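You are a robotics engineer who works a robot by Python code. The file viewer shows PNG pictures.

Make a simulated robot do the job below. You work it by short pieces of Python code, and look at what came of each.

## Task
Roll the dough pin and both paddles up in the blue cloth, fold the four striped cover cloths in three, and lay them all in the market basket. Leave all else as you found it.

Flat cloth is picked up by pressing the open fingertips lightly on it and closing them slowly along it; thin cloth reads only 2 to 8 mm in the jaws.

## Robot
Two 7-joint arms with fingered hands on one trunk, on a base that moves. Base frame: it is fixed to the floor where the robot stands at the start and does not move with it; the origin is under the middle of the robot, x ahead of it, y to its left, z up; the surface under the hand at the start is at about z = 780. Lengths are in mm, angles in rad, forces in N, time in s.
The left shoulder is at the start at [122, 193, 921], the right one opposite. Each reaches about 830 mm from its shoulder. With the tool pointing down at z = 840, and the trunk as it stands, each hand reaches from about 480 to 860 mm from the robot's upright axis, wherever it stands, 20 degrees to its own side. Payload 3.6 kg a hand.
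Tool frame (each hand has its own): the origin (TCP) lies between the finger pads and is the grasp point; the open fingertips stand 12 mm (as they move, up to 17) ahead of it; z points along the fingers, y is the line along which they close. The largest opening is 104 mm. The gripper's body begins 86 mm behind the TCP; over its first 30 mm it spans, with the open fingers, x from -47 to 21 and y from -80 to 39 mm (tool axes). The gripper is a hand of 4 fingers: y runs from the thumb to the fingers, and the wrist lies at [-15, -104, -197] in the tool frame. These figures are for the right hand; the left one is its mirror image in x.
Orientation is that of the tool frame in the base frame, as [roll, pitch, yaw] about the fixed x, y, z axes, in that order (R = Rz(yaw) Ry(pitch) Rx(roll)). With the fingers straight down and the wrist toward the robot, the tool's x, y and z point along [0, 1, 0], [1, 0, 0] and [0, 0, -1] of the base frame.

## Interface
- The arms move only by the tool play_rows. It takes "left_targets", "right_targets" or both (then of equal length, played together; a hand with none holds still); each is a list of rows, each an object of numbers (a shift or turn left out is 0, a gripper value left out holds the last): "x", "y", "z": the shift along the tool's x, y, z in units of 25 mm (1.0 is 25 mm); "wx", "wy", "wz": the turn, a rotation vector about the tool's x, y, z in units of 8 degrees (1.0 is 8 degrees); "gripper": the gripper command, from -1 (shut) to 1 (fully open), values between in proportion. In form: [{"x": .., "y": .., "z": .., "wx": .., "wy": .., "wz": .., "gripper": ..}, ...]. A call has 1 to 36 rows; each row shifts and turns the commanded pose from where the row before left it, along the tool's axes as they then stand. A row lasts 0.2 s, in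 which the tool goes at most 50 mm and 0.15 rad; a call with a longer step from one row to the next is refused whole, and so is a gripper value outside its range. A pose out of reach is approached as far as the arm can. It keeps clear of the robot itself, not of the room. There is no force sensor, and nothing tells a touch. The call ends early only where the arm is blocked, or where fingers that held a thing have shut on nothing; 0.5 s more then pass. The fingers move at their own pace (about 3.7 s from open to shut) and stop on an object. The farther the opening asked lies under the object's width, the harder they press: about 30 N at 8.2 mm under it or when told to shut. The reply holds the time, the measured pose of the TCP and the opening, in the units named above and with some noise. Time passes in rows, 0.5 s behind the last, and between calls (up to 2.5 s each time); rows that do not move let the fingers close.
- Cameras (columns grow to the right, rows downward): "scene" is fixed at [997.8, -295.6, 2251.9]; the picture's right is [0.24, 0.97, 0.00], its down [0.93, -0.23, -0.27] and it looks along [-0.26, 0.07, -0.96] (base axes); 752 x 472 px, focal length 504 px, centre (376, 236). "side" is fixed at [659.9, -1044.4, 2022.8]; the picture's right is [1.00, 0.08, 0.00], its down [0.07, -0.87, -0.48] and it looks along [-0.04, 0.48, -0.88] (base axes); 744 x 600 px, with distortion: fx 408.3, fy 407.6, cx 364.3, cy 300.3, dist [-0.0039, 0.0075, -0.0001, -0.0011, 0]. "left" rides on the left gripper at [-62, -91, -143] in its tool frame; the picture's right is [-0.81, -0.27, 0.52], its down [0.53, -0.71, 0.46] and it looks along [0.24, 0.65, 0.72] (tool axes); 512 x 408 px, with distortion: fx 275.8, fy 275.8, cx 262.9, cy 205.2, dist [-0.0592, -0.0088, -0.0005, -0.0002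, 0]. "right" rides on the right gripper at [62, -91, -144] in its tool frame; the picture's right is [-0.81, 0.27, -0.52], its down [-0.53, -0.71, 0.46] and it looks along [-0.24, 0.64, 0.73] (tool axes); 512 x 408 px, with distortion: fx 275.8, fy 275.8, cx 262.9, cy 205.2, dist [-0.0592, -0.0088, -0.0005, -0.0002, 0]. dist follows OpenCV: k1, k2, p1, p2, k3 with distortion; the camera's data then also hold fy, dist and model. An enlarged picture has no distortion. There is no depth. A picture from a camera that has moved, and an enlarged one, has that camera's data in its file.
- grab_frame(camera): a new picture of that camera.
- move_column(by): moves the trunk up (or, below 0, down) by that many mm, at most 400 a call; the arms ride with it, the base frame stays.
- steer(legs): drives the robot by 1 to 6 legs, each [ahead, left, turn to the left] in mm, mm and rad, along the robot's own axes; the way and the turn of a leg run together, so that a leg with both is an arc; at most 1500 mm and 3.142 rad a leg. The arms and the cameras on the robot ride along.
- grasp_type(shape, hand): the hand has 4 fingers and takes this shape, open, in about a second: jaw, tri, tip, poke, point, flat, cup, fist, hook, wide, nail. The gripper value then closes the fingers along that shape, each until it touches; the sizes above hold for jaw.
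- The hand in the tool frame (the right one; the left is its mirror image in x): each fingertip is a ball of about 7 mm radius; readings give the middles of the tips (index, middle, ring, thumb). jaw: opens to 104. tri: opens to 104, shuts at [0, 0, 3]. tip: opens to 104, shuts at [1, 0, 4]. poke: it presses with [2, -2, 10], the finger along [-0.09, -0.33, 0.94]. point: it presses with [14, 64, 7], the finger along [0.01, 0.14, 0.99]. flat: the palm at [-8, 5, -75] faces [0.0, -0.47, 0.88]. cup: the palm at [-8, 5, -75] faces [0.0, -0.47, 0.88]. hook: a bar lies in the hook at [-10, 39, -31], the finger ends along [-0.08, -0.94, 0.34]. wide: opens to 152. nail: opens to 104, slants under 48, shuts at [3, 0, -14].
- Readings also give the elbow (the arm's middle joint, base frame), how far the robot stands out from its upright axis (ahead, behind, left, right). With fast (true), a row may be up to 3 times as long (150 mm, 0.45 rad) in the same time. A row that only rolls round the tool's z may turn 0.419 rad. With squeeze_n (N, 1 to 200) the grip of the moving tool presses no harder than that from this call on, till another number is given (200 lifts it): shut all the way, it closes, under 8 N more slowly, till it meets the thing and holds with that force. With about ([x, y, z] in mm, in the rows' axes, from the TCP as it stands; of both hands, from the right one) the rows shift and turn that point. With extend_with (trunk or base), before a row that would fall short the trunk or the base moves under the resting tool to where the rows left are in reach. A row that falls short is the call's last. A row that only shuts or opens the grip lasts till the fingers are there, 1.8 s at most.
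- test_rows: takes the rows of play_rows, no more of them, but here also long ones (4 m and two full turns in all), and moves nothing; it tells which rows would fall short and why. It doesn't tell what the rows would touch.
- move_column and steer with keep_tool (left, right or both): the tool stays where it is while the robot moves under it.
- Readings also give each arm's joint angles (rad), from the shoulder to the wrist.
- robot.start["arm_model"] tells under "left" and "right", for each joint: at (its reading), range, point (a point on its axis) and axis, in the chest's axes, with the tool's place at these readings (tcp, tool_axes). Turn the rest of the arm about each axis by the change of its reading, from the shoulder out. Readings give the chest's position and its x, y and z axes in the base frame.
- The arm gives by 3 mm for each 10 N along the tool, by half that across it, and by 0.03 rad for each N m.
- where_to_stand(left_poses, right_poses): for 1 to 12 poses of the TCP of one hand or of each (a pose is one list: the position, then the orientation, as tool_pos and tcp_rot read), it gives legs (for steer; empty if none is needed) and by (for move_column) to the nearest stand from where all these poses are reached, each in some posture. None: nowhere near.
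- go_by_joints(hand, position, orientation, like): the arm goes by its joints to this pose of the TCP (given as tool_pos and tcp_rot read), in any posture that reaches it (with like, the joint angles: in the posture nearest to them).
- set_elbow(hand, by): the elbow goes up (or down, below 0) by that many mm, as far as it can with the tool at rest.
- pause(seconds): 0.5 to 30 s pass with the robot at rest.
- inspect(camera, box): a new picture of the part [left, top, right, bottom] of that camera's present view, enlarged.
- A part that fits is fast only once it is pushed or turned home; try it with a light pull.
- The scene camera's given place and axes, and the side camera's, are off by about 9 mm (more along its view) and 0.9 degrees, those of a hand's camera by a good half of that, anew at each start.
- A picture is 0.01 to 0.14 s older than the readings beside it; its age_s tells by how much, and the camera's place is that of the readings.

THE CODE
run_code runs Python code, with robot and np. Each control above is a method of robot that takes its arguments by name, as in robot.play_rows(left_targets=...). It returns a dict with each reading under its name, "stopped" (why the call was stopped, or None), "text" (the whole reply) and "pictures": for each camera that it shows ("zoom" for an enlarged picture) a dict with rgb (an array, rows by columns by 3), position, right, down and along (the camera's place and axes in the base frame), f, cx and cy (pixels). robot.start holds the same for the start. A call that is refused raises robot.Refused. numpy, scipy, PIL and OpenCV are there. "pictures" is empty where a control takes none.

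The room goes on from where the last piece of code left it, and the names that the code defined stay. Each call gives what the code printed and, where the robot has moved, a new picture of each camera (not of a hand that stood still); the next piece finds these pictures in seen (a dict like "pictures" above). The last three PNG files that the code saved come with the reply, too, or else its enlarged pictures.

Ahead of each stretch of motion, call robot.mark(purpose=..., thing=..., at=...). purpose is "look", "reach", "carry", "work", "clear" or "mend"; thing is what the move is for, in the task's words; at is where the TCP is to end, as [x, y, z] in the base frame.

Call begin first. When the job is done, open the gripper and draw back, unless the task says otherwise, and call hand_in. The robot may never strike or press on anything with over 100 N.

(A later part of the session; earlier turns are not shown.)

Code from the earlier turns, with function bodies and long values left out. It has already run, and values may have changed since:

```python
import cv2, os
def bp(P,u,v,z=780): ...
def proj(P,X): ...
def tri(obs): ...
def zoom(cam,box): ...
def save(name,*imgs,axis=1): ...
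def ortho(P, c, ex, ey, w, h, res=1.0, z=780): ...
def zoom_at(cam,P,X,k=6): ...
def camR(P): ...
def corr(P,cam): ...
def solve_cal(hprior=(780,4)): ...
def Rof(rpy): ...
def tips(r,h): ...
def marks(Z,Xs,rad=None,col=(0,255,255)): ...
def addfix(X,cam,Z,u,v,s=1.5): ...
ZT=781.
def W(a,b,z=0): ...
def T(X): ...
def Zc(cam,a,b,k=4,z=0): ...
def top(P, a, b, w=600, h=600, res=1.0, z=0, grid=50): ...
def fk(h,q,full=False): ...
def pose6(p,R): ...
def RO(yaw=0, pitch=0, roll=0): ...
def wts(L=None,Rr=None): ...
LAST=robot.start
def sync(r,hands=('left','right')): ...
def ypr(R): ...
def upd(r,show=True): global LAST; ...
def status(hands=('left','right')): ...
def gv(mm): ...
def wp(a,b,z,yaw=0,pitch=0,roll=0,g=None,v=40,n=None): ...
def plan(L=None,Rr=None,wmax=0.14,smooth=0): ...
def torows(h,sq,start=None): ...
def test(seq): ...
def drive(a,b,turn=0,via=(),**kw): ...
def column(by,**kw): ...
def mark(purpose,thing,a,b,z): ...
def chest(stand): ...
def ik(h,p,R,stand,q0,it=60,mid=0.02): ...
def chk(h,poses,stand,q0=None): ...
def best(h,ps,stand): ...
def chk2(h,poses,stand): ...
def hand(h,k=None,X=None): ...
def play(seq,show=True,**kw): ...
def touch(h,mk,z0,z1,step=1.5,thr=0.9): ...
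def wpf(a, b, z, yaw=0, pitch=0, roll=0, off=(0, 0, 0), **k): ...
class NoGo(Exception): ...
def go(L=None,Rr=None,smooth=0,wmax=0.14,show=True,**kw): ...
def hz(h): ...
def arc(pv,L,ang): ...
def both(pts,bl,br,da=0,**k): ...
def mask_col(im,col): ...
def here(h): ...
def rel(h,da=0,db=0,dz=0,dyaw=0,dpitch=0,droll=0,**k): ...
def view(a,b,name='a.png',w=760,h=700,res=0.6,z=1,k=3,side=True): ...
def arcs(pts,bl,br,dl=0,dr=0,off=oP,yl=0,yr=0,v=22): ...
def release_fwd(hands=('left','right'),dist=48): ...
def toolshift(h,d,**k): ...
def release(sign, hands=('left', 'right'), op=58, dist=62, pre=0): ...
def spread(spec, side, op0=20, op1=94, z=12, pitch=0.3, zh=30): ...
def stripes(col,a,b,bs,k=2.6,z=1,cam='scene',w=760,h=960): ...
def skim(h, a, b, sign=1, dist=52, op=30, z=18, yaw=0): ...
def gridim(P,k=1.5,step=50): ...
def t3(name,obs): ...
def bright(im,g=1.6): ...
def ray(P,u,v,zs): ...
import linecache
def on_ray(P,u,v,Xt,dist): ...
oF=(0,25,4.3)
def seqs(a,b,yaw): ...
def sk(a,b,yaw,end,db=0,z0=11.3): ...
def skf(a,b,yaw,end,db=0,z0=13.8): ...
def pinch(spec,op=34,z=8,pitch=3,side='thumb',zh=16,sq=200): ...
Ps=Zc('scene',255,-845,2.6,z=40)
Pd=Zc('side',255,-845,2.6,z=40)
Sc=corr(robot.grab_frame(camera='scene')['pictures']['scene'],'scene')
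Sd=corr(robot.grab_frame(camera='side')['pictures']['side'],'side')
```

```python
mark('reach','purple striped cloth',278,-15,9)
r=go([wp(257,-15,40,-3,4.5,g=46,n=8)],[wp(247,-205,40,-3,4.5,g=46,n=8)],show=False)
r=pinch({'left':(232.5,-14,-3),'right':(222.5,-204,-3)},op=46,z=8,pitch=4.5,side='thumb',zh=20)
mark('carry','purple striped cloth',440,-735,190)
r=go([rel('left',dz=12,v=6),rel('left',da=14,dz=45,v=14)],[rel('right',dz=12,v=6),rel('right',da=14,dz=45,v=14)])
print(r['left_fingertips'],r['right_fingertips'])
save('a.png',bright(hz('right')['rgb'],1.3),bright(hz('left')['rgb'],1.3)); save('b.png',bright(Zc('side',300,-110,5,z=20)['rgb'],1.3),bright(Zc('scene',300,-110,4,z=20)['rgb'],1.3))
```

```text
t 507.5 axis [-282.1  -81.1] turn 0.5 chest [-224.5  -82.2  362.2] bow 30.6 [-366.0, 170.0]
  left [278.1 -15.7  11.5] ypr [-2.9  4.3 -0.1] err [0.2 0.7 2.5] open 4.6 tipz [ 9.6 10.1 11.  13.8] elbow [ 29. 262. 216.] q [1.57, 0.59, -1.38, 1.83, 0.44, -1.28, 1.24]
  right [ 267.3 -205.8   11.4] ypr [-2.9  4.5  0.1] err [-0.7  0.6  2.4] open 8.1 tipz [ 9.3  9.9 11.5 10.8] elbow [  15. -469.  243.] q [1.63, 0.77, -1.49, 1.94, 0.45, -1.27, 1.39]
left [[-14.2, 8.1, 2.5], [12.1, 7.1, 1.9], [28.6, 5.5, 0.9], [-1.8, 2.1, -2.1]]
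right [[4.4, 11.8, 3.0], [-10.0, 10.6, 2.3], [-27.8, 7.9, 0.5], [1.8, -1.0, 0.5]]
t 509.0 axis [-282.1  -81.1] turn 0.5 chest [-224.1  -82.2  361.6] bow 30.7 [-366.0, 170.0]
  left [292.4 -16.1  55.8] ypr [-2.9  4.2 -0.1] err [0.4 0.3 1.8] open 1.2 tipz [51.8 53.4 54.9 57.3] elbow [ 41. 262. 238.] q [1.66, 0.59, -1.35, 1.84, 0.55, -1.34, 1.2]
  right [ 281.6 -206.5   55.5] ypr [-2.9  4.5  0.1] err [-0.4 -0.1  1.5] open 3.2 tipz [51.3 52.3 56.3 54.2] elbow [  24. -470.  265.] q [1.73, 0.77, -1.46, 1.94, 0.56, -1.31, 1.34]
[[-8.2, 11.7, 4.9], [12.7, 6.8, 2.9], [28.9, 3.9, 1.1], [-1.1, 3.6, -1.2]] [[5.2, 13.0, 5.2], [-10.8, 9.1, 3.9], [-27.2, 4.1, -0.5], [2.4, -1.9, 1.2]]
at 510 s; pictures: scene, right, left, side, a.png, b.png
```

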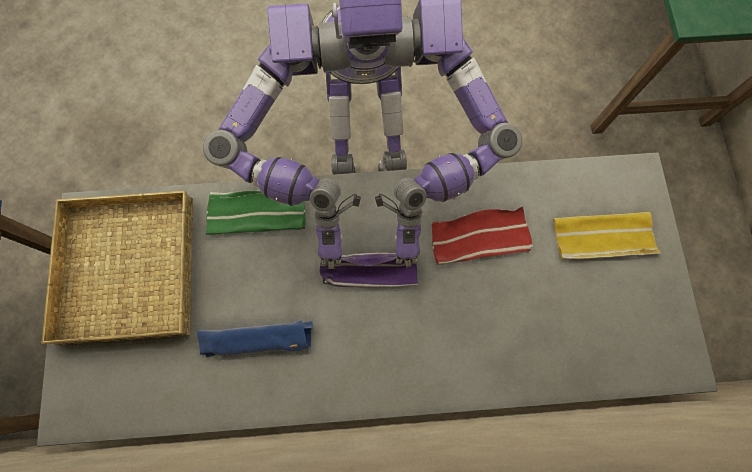

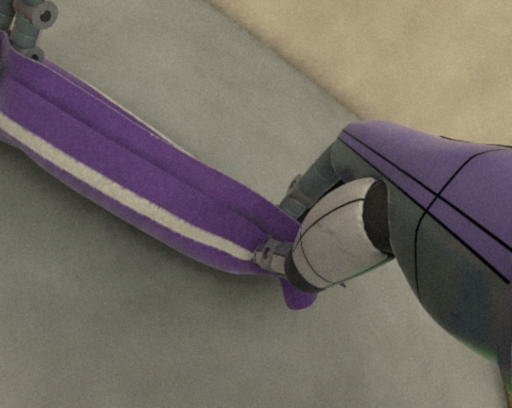

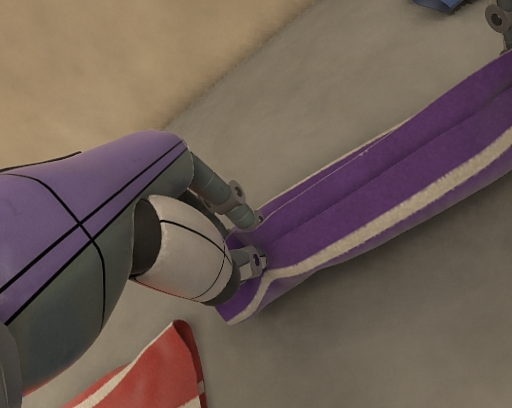

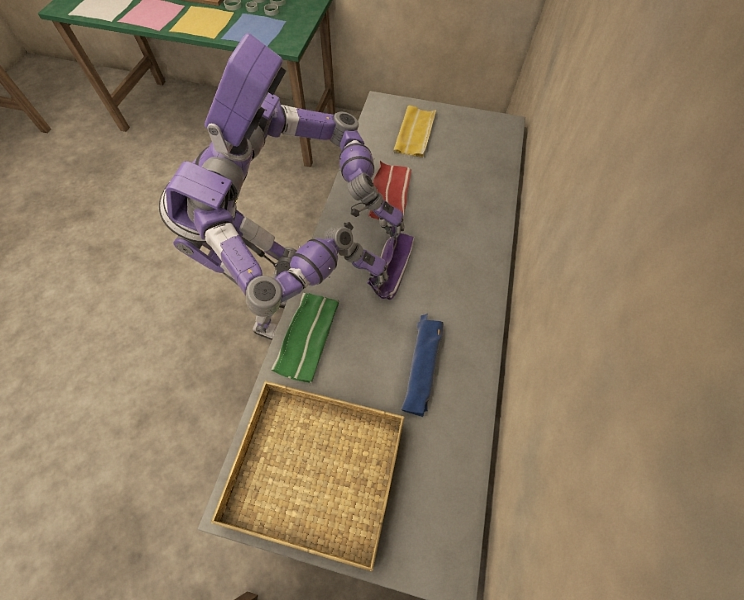

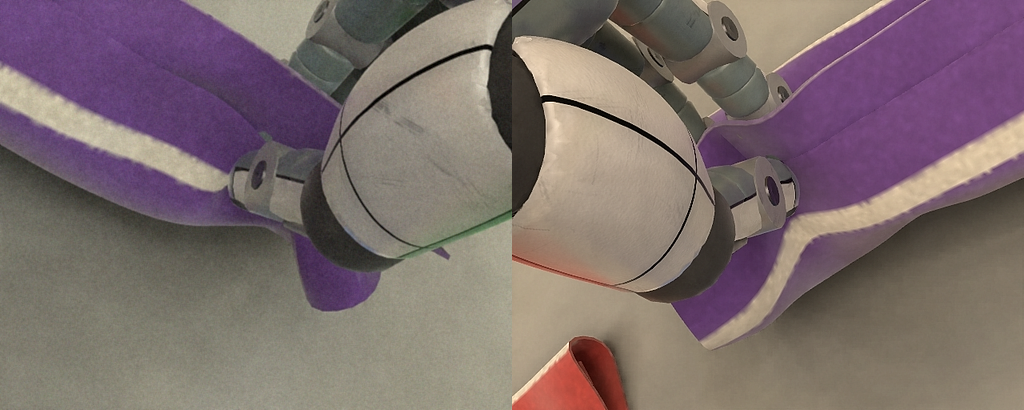

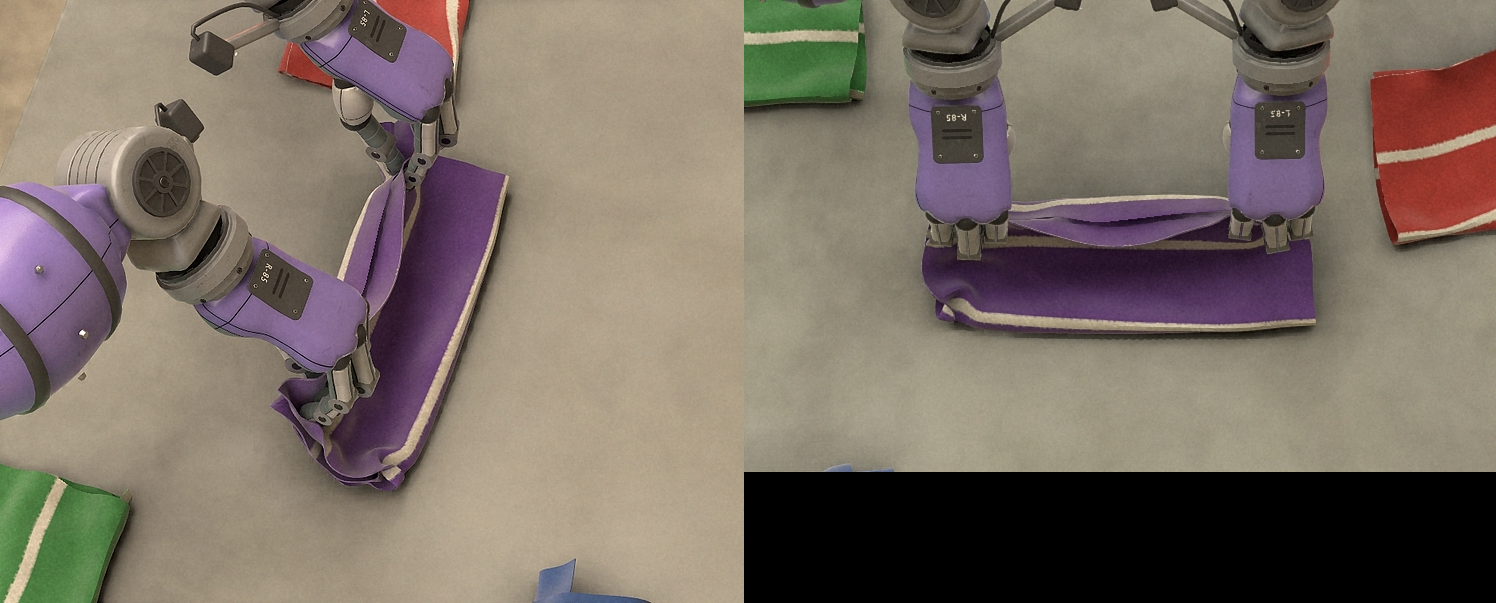

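```python
r=go([wp(320,-4,120,-1,8,v=18),wp(400,11,195,0,14,v=28)],[wp(315,-194.5,120,-1,8,v=18),wp(400,-179.5,195,0,14,v=28)],smooth=1)
drive(-284,-815,0)
save('a.png',bright(Zc('side',400,-830,3,z=100)['rgb'],1.2),bright(Zc('scene',400,-830,3,z=100)['rgb'],1.2))
```

```text
t 514.4 axis [-282.1  -81.1] turn 0.5 chest [-224.3  -82.2  362.2] bow 30.6 [-366.0, 170.0]
  left [399.7  11.7 197.1] ypr [ 0.1 14.1 -0.2] err [-0.3  0.7  2.1] open 1.2 tipz [195.2 195.9 196.9 199.6] elbow [ 70. 245. 301.] q [1.89, 0.52, -1.22, 1.57, 0.64, -1.29, 1.0]
  right [ 399.5 -178.6  197.3] ypr [-0.  14.1  0. ] err [-0.5  0.9  2.3] open 3.2 tipz [195.4 196.3 198.8 196.8] elbow [  71. -418.  324.] q [1.98, 0.57, -1.36, 1.58, 0.7, -1.24, 1.08]
t 521.2 axis [-283.2 -836.1] turn 0.2 chest [-225.6 -832.9  362.3] bow 30.7 [-366.0, 170.0]
  left [ 399.3 -742.8  197.2] ypr [-0.2 14.1 -0.2] err [0. 0. 0.] open 1.2 tipz [195.3 196.  197.  199.7] elbow [  70. -507.  301.] q [1.89, 0.52, -1.22, 1.57, 0.64, -1.29, 1.0]
  right [ 397.6 -933.6  196.7] ypr [-0.4 14.1  0.1] err [0. 0. 0.] open 3.2 tipz [194.8 195.6 198.1 195.8] elbow [   67. -1170.   323.] q [1.98, 0.58, -1.36, 1.59, 0.7, -1.24, 1.08]
at 521 s; pictures: scene, right, left, side, a.png
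```

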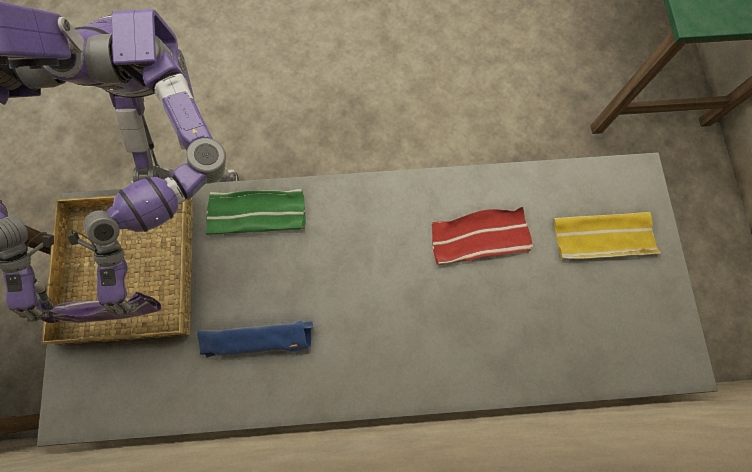

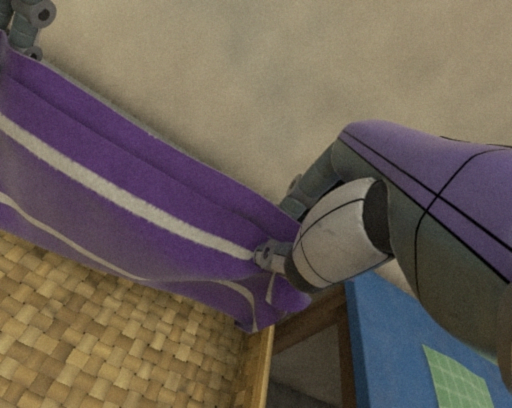

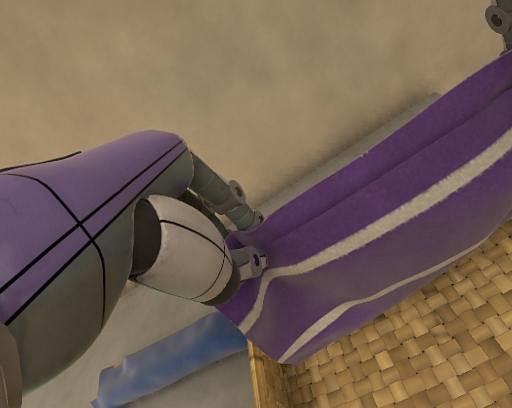

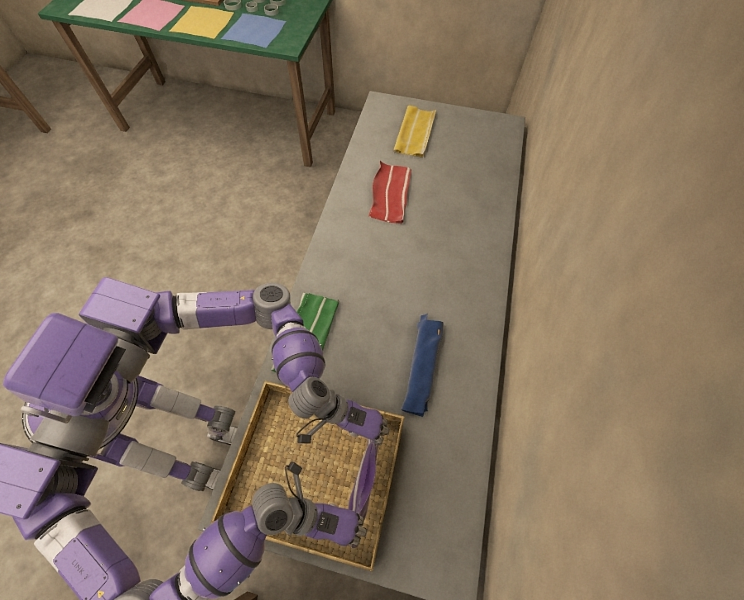

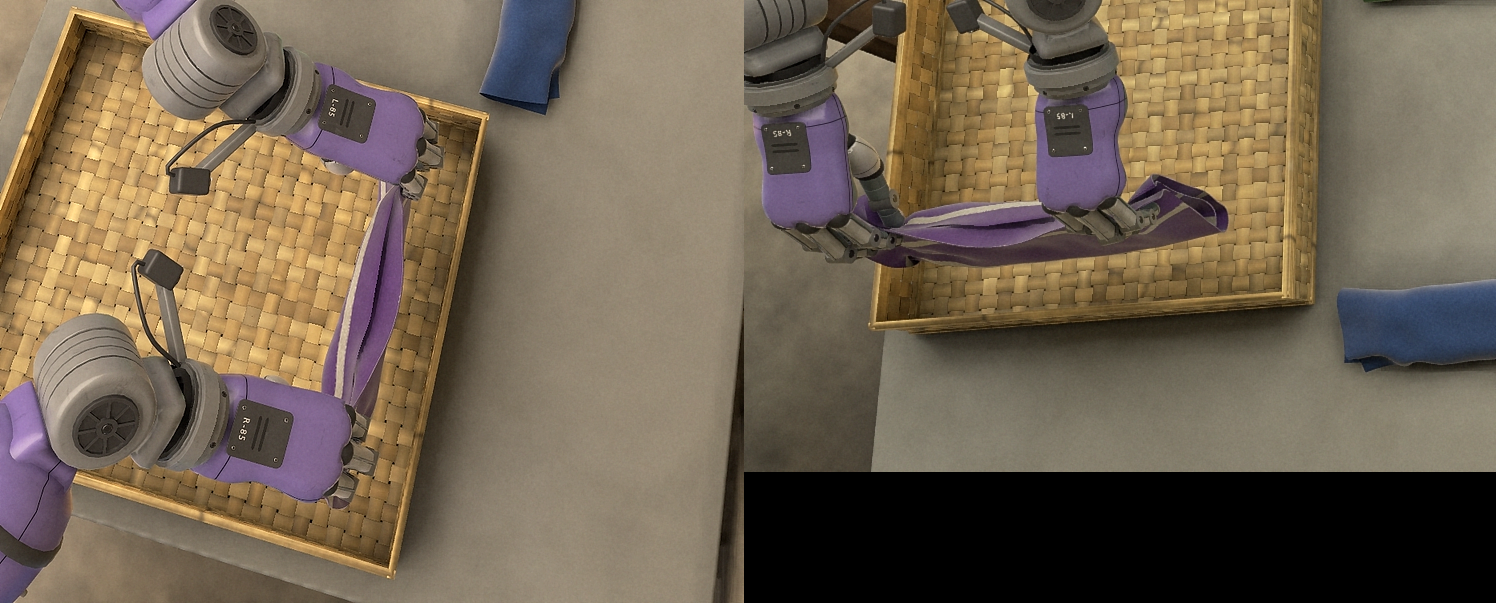

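```python
Ps=Zc('scene',400,-830,3,z=100); Pl=hand('left')
t3('left bottom',[(Ps,482,230),(Pl,279,362)])
mark('carry','purple striped cloth',346,-739,27)
pts=[(436,145,10,22),(438,112,10,14),(412,99,12,12),(380,66,16,14),(354,37,20,12),(346,27,22,8)]
r=go([wp(p[0],-739,p[1],0,p[2],v=p[3]) for p in pts],[wp(p[0],-929.5,p[1],0,p[2],v=p[3]) for p in pts],smooth=1)
view(370,-831,'b.png',w=800,h=460,res=0.5,z=12,k=3.5)
```

```text
left bottom [ 396.3 -689.7   87.6] [np.float64(7.894716284348423), np.float64(7.894716284348233)]
t 528.1 axis [-283.2 -835.9] turn 0.2 chest [-225.7 -832.2  362.2] bow 30.7 [-366.0, 170.0]
  left [ 345.5 -738.6   27.3] ypr [-0.  21.9 -0.4] err [-0.5  0.4  0.3] open 1.2 tipz [27.2 27.1 27.6 30. ] elbow [  17. -482.  202.] q [1.5, 0.62, -1.35, 1.74, 0.07, -1.12, 1.36]
  right [ 345.8 -928.9   27.3] ypr [ 0.1 22.2 -0.2] err [-0.2  0.6  0.3] open 3.2 tipz [27.4 27.8 29.4 26.5] elbow [   27. -1187.   223.] q [1.59, 0.64, -1.48, 1.74, 0.09, -1.11, 1.45]
at 528 s; pictures: scene, right, left, side, b.png
```

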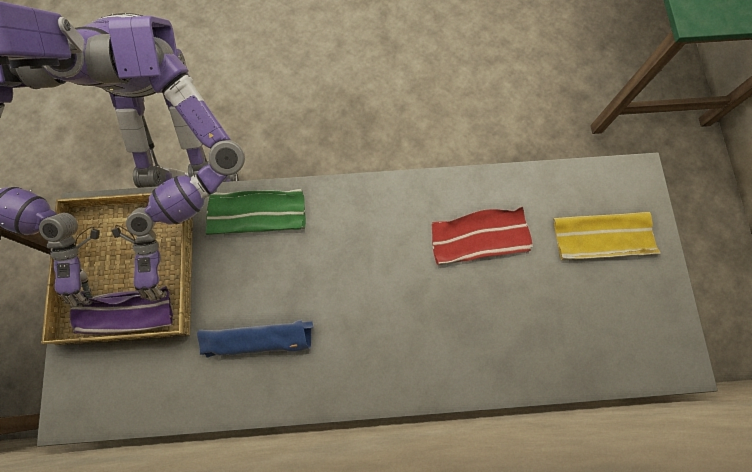

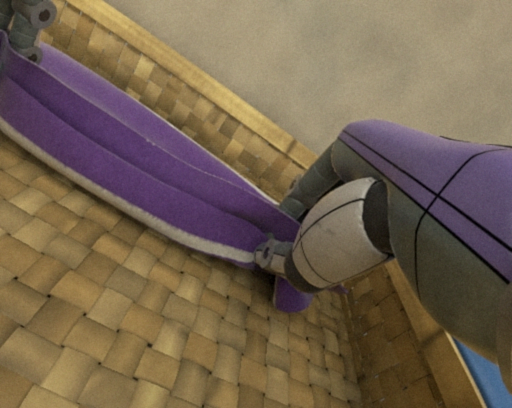

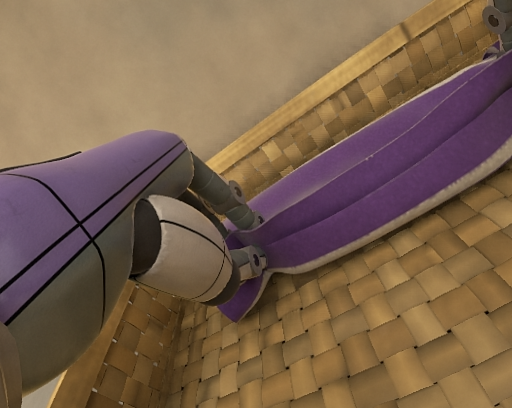

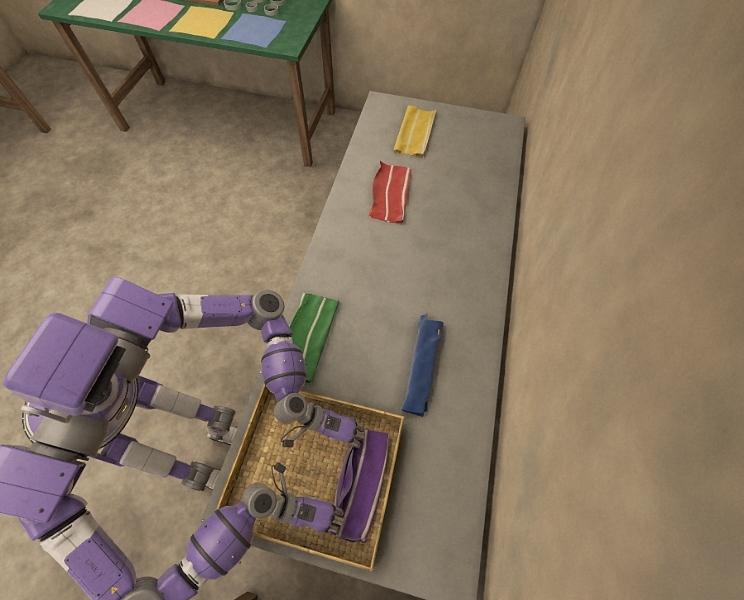

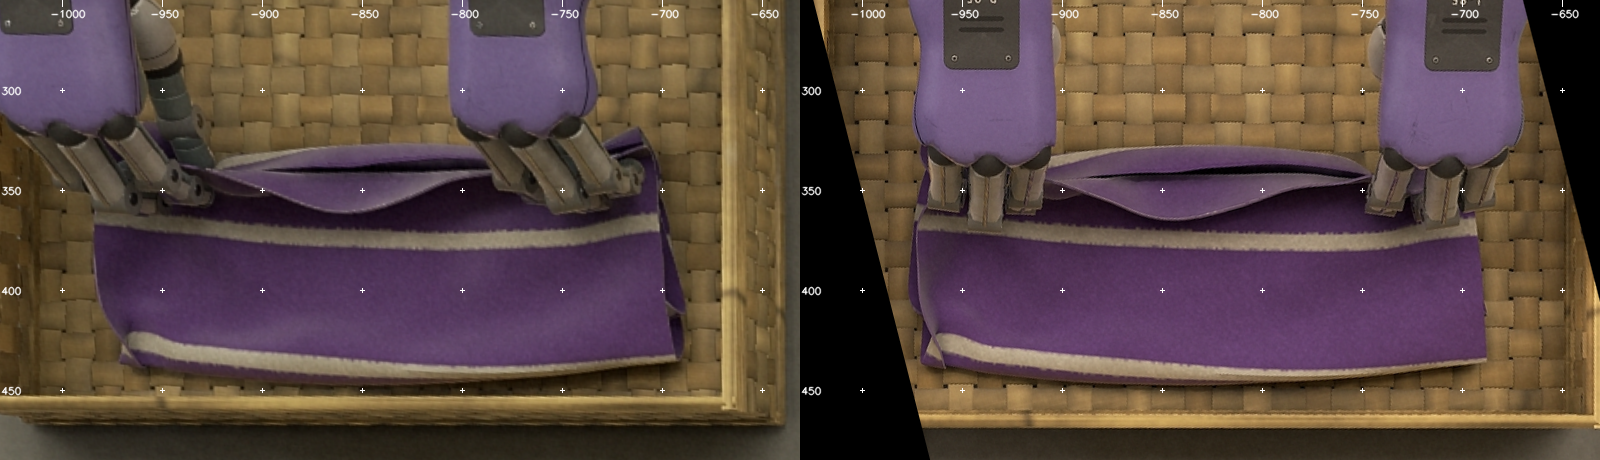

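```python
mark('clear','purple striped cloth',270,-739,110)
def rel_stack(a,b,zf,end,yaw=0):
    # a: fingertips now; zf: height of the surface under the stack
    return [wpf(a+2,b,zf+18,yaw,12,off=oF,g=(6,36),n=6),wpf(a+2,b,zf+13.5,yaw,-4,off=oF,v=6),wpf(end+14,b,zf+15,yaw,-6,off=oF,v=9),wpf(end-4,b,zf+24,yaw,-6,off=oF,v=10),wpf(end-14,b,zf+100,yaw,-2,off=oF,v=25)]
r=go(rel_stack(355,-739,6.5,305),rel_stack(355,-929.5,6.5,305))
view(370,-831,'b.png',w=800,h=460,res=0.5,z=12,k=3.5)
```

```text
t 532.6 axis [-283.2 -835.8] turn 0.2 chest [-225.7 -832.1  362.1] bow 30.7 [-366.0, 170.0]
  left [ 265.3 -737.9  111.4] ypr [-0.  -2.2 -0.1] err [-0.8  1.1 -0.3] open 35.1 tipz [106.8 106.2 108.9 109.5] elbow [  39. -468.  267.] q [1.74, 0.67, -1.25, 1.94, 0.77, -1.52, 1.16]
  right [ 265.7 -929.5  112.5] ypr [-0.1 -2.1 -0.3] err [-0.5  0.   0.8] open 34.8 tipz [107.9 107.3 112.3 110.9] elbow [   43. -1204.   295.] q [1.86, 0.7, -1.4, 1.94, 0.83, -1.45, 1.23]
at 533 s; pictures: scene, right, left, side, b.png
```

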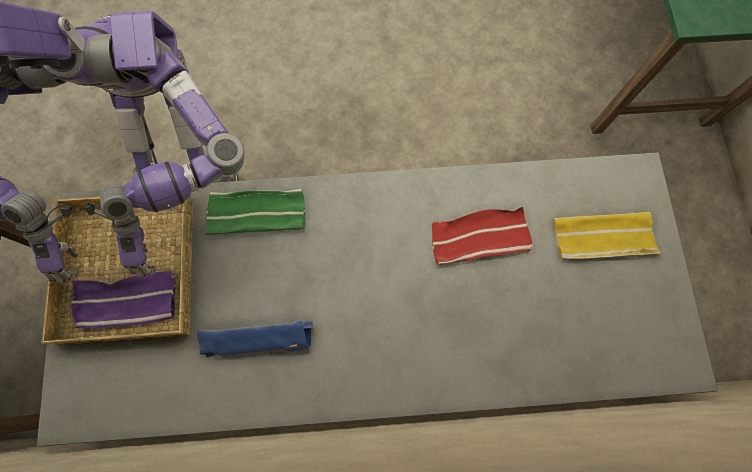

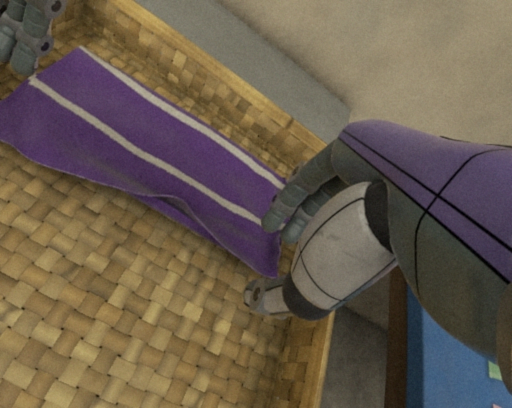

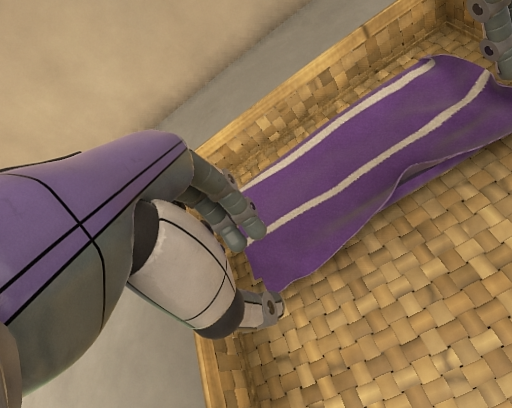

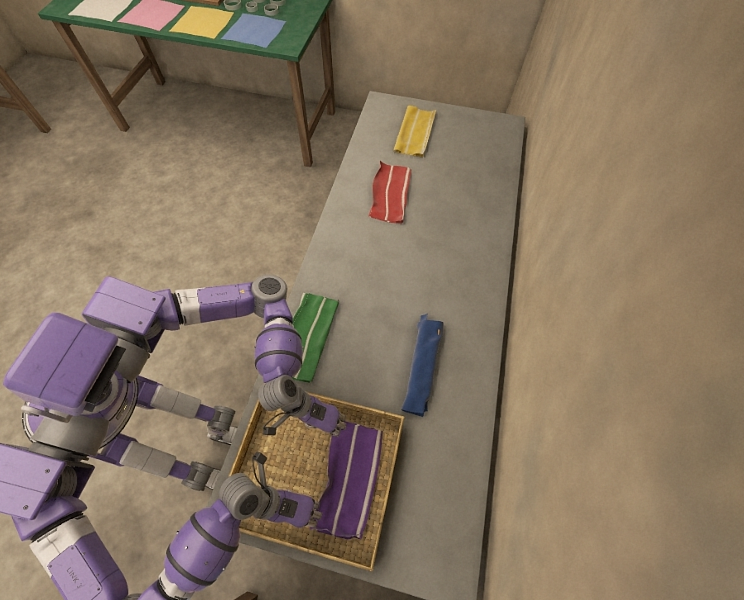

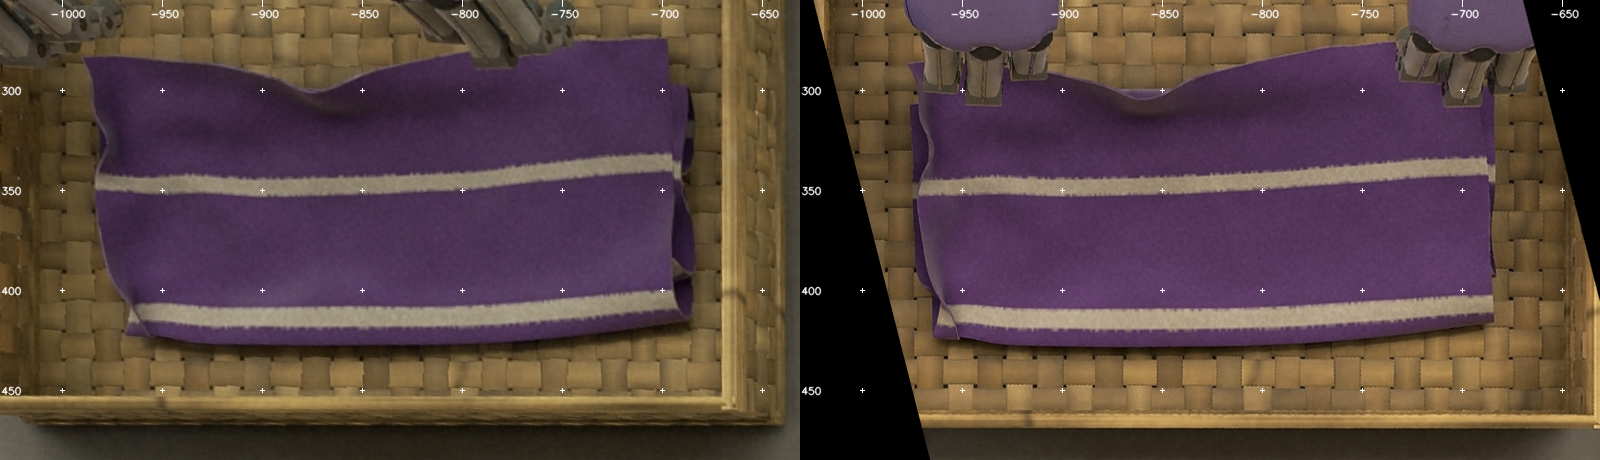

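```python
save('c.png',bright(Zc('scene',355,-700,9,z=12)['rgb'],1.4),bright(Zc('side',355,-960,7,z=12)['rgb'],1.4))
chk2('left',[(503,-360,16,0,-3.5)],(-215,-450,0,210))
mark('reach','blue cloth roll',503,-360,17)
r=go([wp(425,-746,122,0,0,g=92,n=8)],[wp(423,-926,122,0,0,g=84,n=8)],show=False)
drive(-213,-461,0)
Pl=hand('left');Pr=hand('right')
save('a.png',top(Pr,495,-500,600,300,0.4,z=18,grid=25),top(Pl,495,-390,600,300,0.4,z=18,grid=25))
```

```text
left (-215, -450, 0, 210)
    (503, -360, 16, 0, -3.5) err 0 margin 0.61 dist 576 elbow [ 152. -220.  253.] [1.73, 0.21, -1.24, 0.79, 0.8, -1.01, 0.65]
t 538.5 axis [-209.1 -454.6] turn -0.7 chest [-152.  -459.7  362.3] bow 30.7 [-366.0, 170.0]
  left [ 498.5 -381.1  122.3] ypr [-0.8 -0.3 -0.2] err [0. 0. 0.] open 93.4 tipz [118.2 118.4 121.6 119.4] elbow [ 165. -191.  290.] q [1.87, 0.34, -1.23, 1.13, 0.82, -1.23, 0.77]
  right [ 494.7 -561.7  122. ] ypr [-0.6 -0.1 -0.2] err [0. 0. 0.] open 85.8 tipz [117.4 117.7 121.9 119.1] elbow [ 158. -747.  306.] q [1.93, 0.39, -1.36, 1.16, 0.9, -1.18, 0.83]
at 539 s; pictures: scene, right, left, side, c.png, a.png
```

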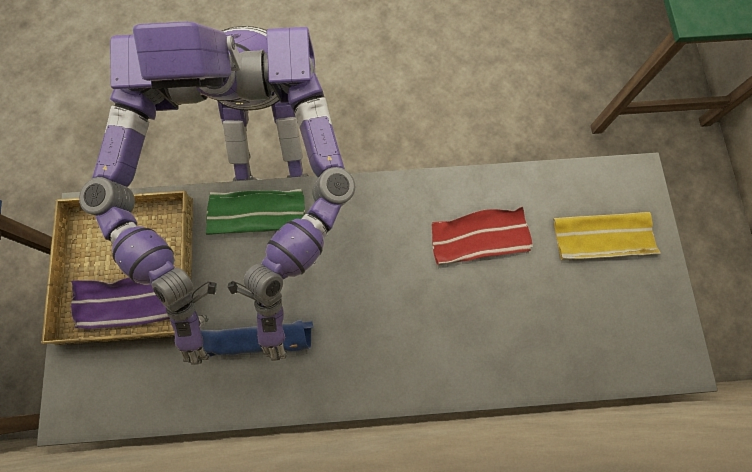

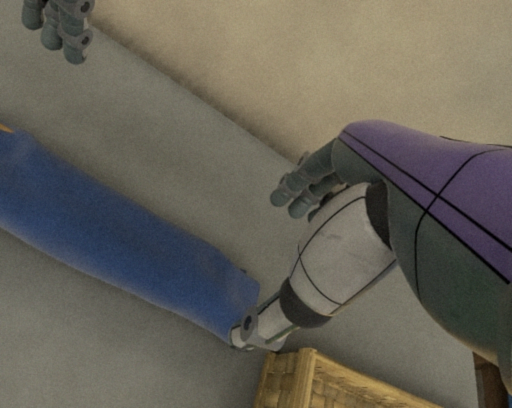

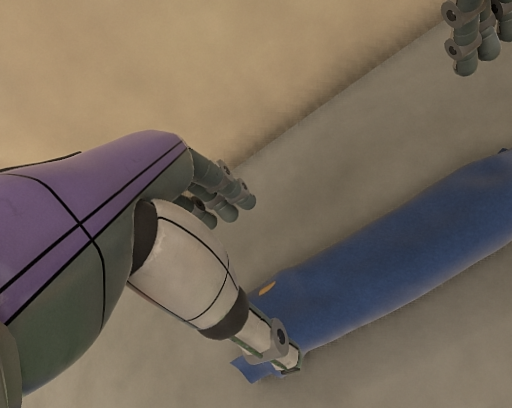

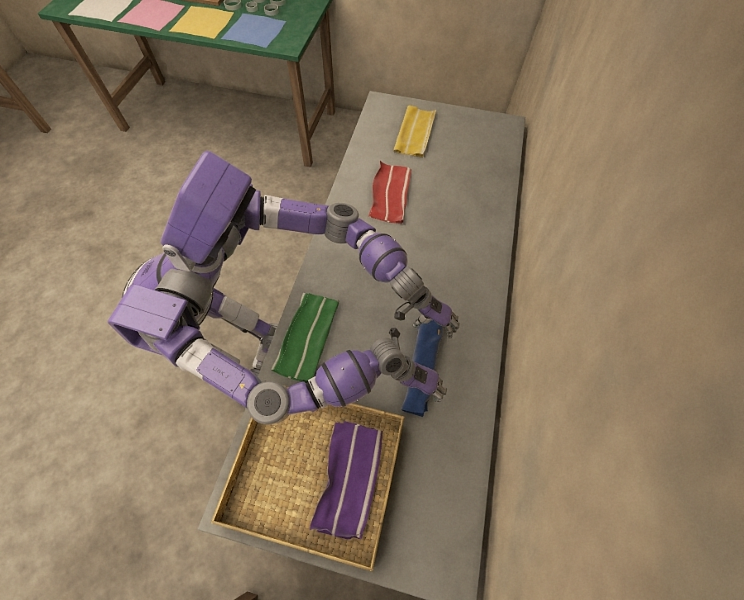

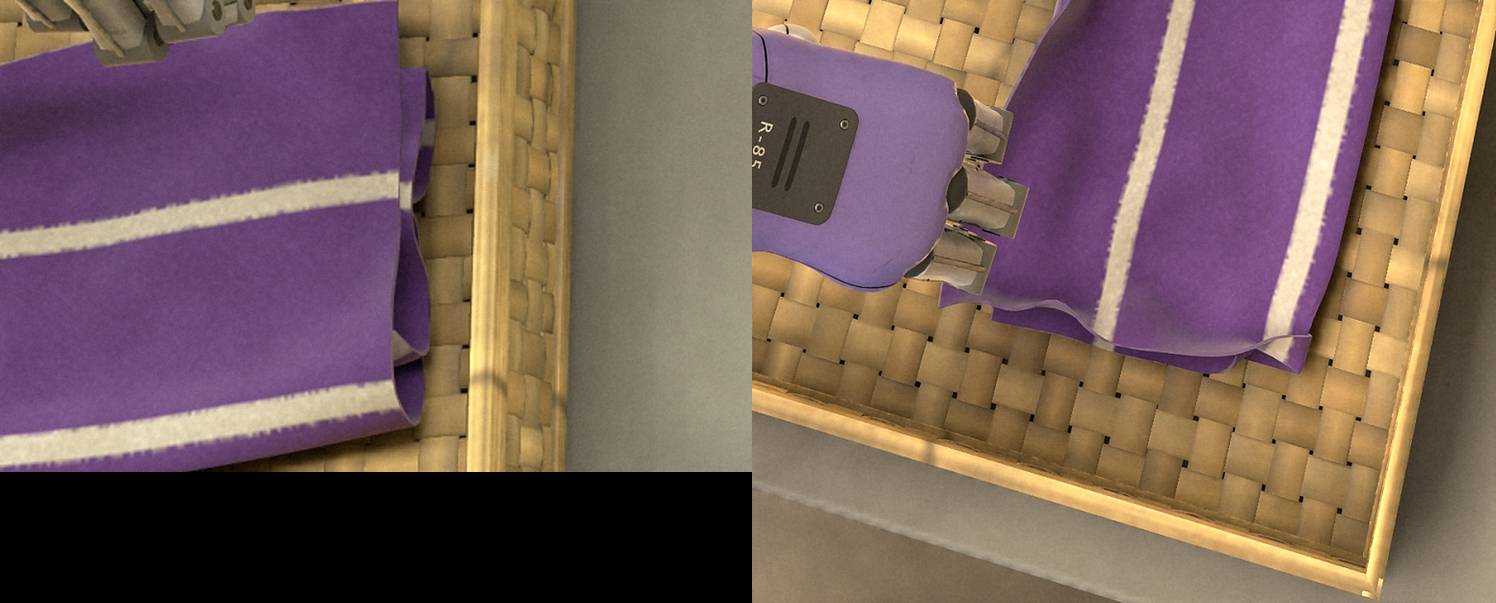

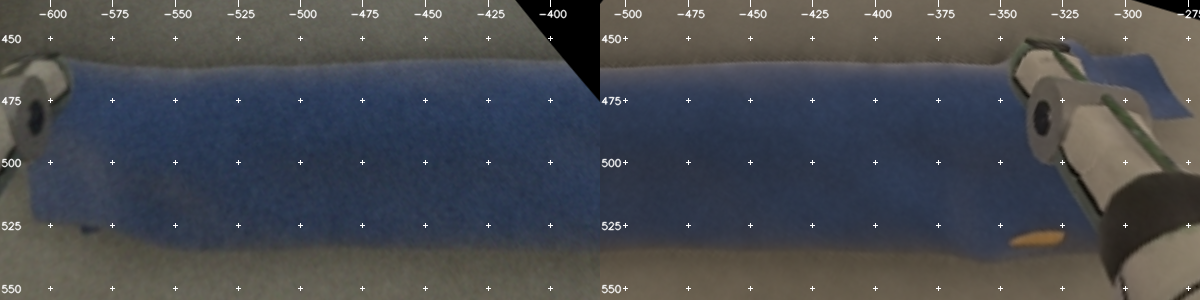

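```python
status()
```

```text
t 538.5 axis [-209.1 -454.6] turn -0.7 chest [-152.  -459.7  362.3] bow 30.7 [-366.0, 170.0]
  left [ 498.5 -381.1  122.3] ypr [-0.8 -0.3 -0.2] err [0. 0. 0.] open 93.4 tipz [118.2 118.4 121.6 119.4] elbow [ 165. -191.  290.] q [1.87, 0.34, -1.23, 1.13, 0.82, -1.23, 0.77]
  right [ 494.7 -561.7  122. ] ypr [-0.6 -0.1 -0.2] err [0. 0. 0.] open 85.8 tipz [117.4 117.7 121.9 119.1] elbow [ 158. -747.  306.] q [1.93, 0.39, -1.36, 1.16, 0.9, -1.18, 0.83]
at 539 s; pictures: none, as the robot has not moved
```

```python
view(450,-450,'a.png',w=760,h=560,res=0.6,z=20)
view(260,-830,'b.png',w=760,h=800,res=0.65,z=10)
Pl=hand('left');Pr=hand('right')
save('c.png',Pl['rgb'],Pr['rgb'])
```

```text
at 539 s; pictures: a.png, b.png, c.png
```

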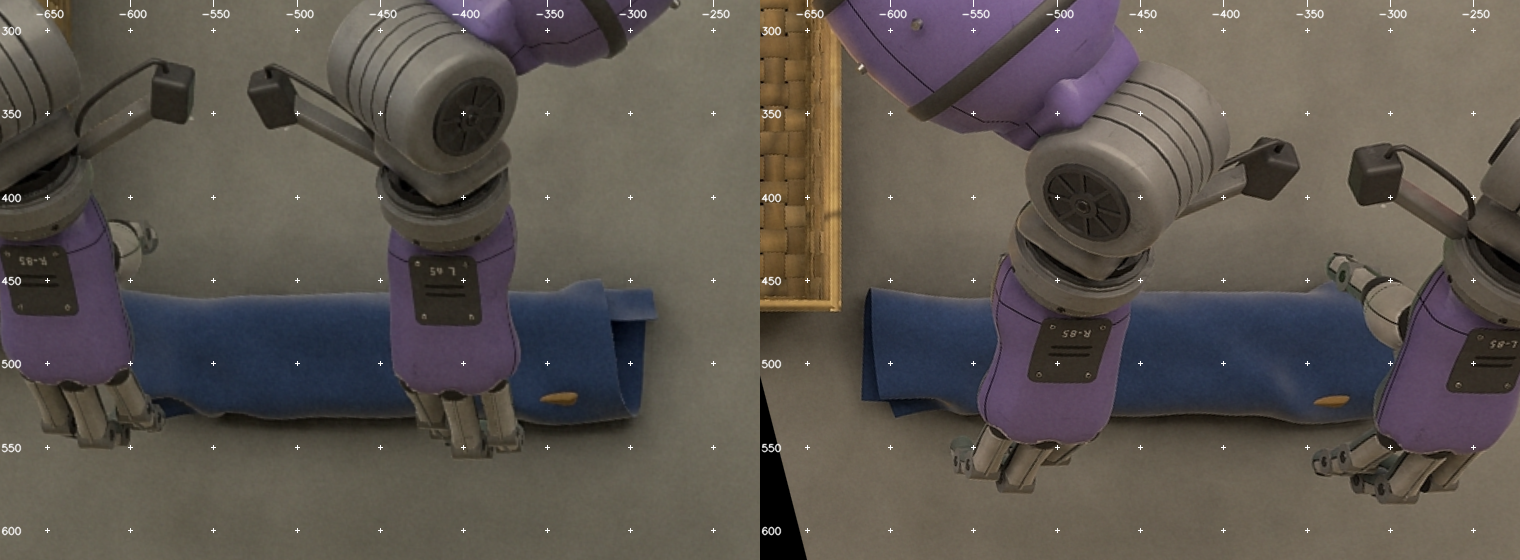

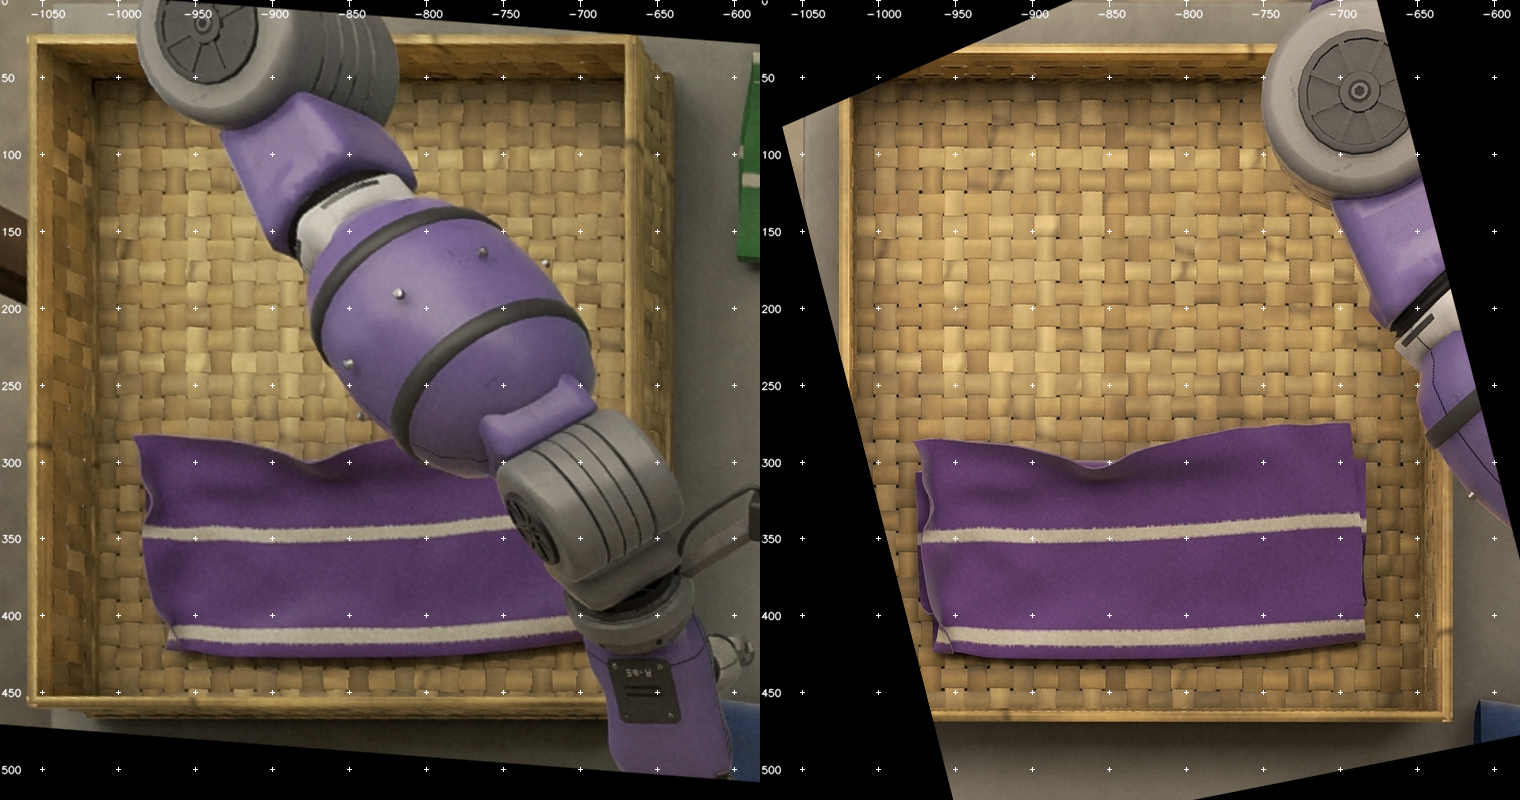

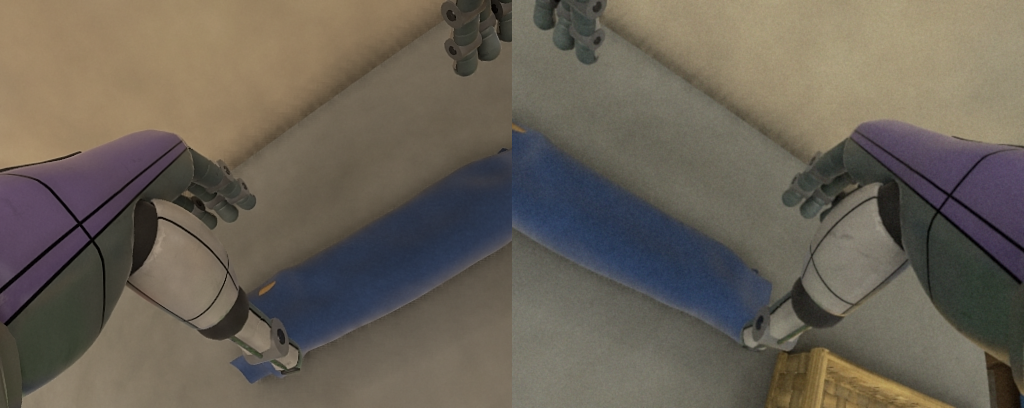

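```python
import linecache
ks=[k for k in linecache.cache if k.startswith('code')]
ks.sort(key=lambda k:int(''.join(c for c in k if c.isdigit()) or 0))
print(ks[-3:])
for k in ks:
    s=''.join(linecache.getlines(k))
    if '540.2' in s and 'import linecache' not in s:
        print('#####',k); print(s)
```

```text
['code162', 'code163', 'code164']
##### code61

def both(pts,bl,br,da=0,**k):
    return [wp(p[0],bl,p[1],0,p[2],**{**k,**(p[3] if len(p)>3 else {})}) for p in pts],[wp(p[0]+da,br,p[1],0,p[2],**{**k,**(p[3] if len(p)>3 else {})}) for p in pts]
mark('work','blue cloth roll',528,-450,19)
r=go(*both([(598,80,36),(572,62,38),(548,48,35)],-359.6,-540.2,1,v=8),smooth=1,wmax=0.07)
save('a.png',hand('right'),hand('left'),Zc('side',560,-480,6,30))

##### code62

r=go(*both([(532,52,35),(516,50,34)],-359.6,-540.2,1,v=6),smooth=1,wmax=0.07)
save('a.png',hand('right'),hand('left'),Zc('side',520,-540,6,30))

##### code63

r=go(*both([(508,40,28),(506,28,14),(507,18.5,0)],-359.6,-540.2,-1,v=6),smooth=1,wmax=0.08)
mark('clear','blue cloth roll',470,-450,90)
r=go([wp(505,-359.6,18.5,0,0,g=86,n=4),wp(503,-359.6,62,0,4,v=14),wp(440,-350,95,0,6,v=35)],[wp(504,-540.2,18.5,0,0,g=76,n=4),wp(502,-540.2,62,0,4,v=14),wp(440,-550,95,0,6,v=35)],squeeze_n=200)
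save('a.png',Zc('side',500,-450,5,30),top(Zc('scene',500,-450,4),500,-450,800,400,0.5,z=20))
at 539 s; pictures: none, as the robot has not moved
```

```python
save('a.png',top(Pr,495,-500,760,300,0.35,z=18,grid=25),top(Pl,495,-390,760,300,0.35,z=18,grid=25))
save('b.png',bright(Zc('side',495,-590,9,z=20)['rgb'],1.6),bright(Zc('scene',495,-320,9,z=20)['rgb'],1.6))
save('c.png',bright(hand('left',2.5,W(495,-360,20))['rgb'],1.6),bright(hand('right',2.5,W(495,-540,20))['rgb'],1.6))
```

```text
at 539 s; pictures: a.png, b.png, c.png
```

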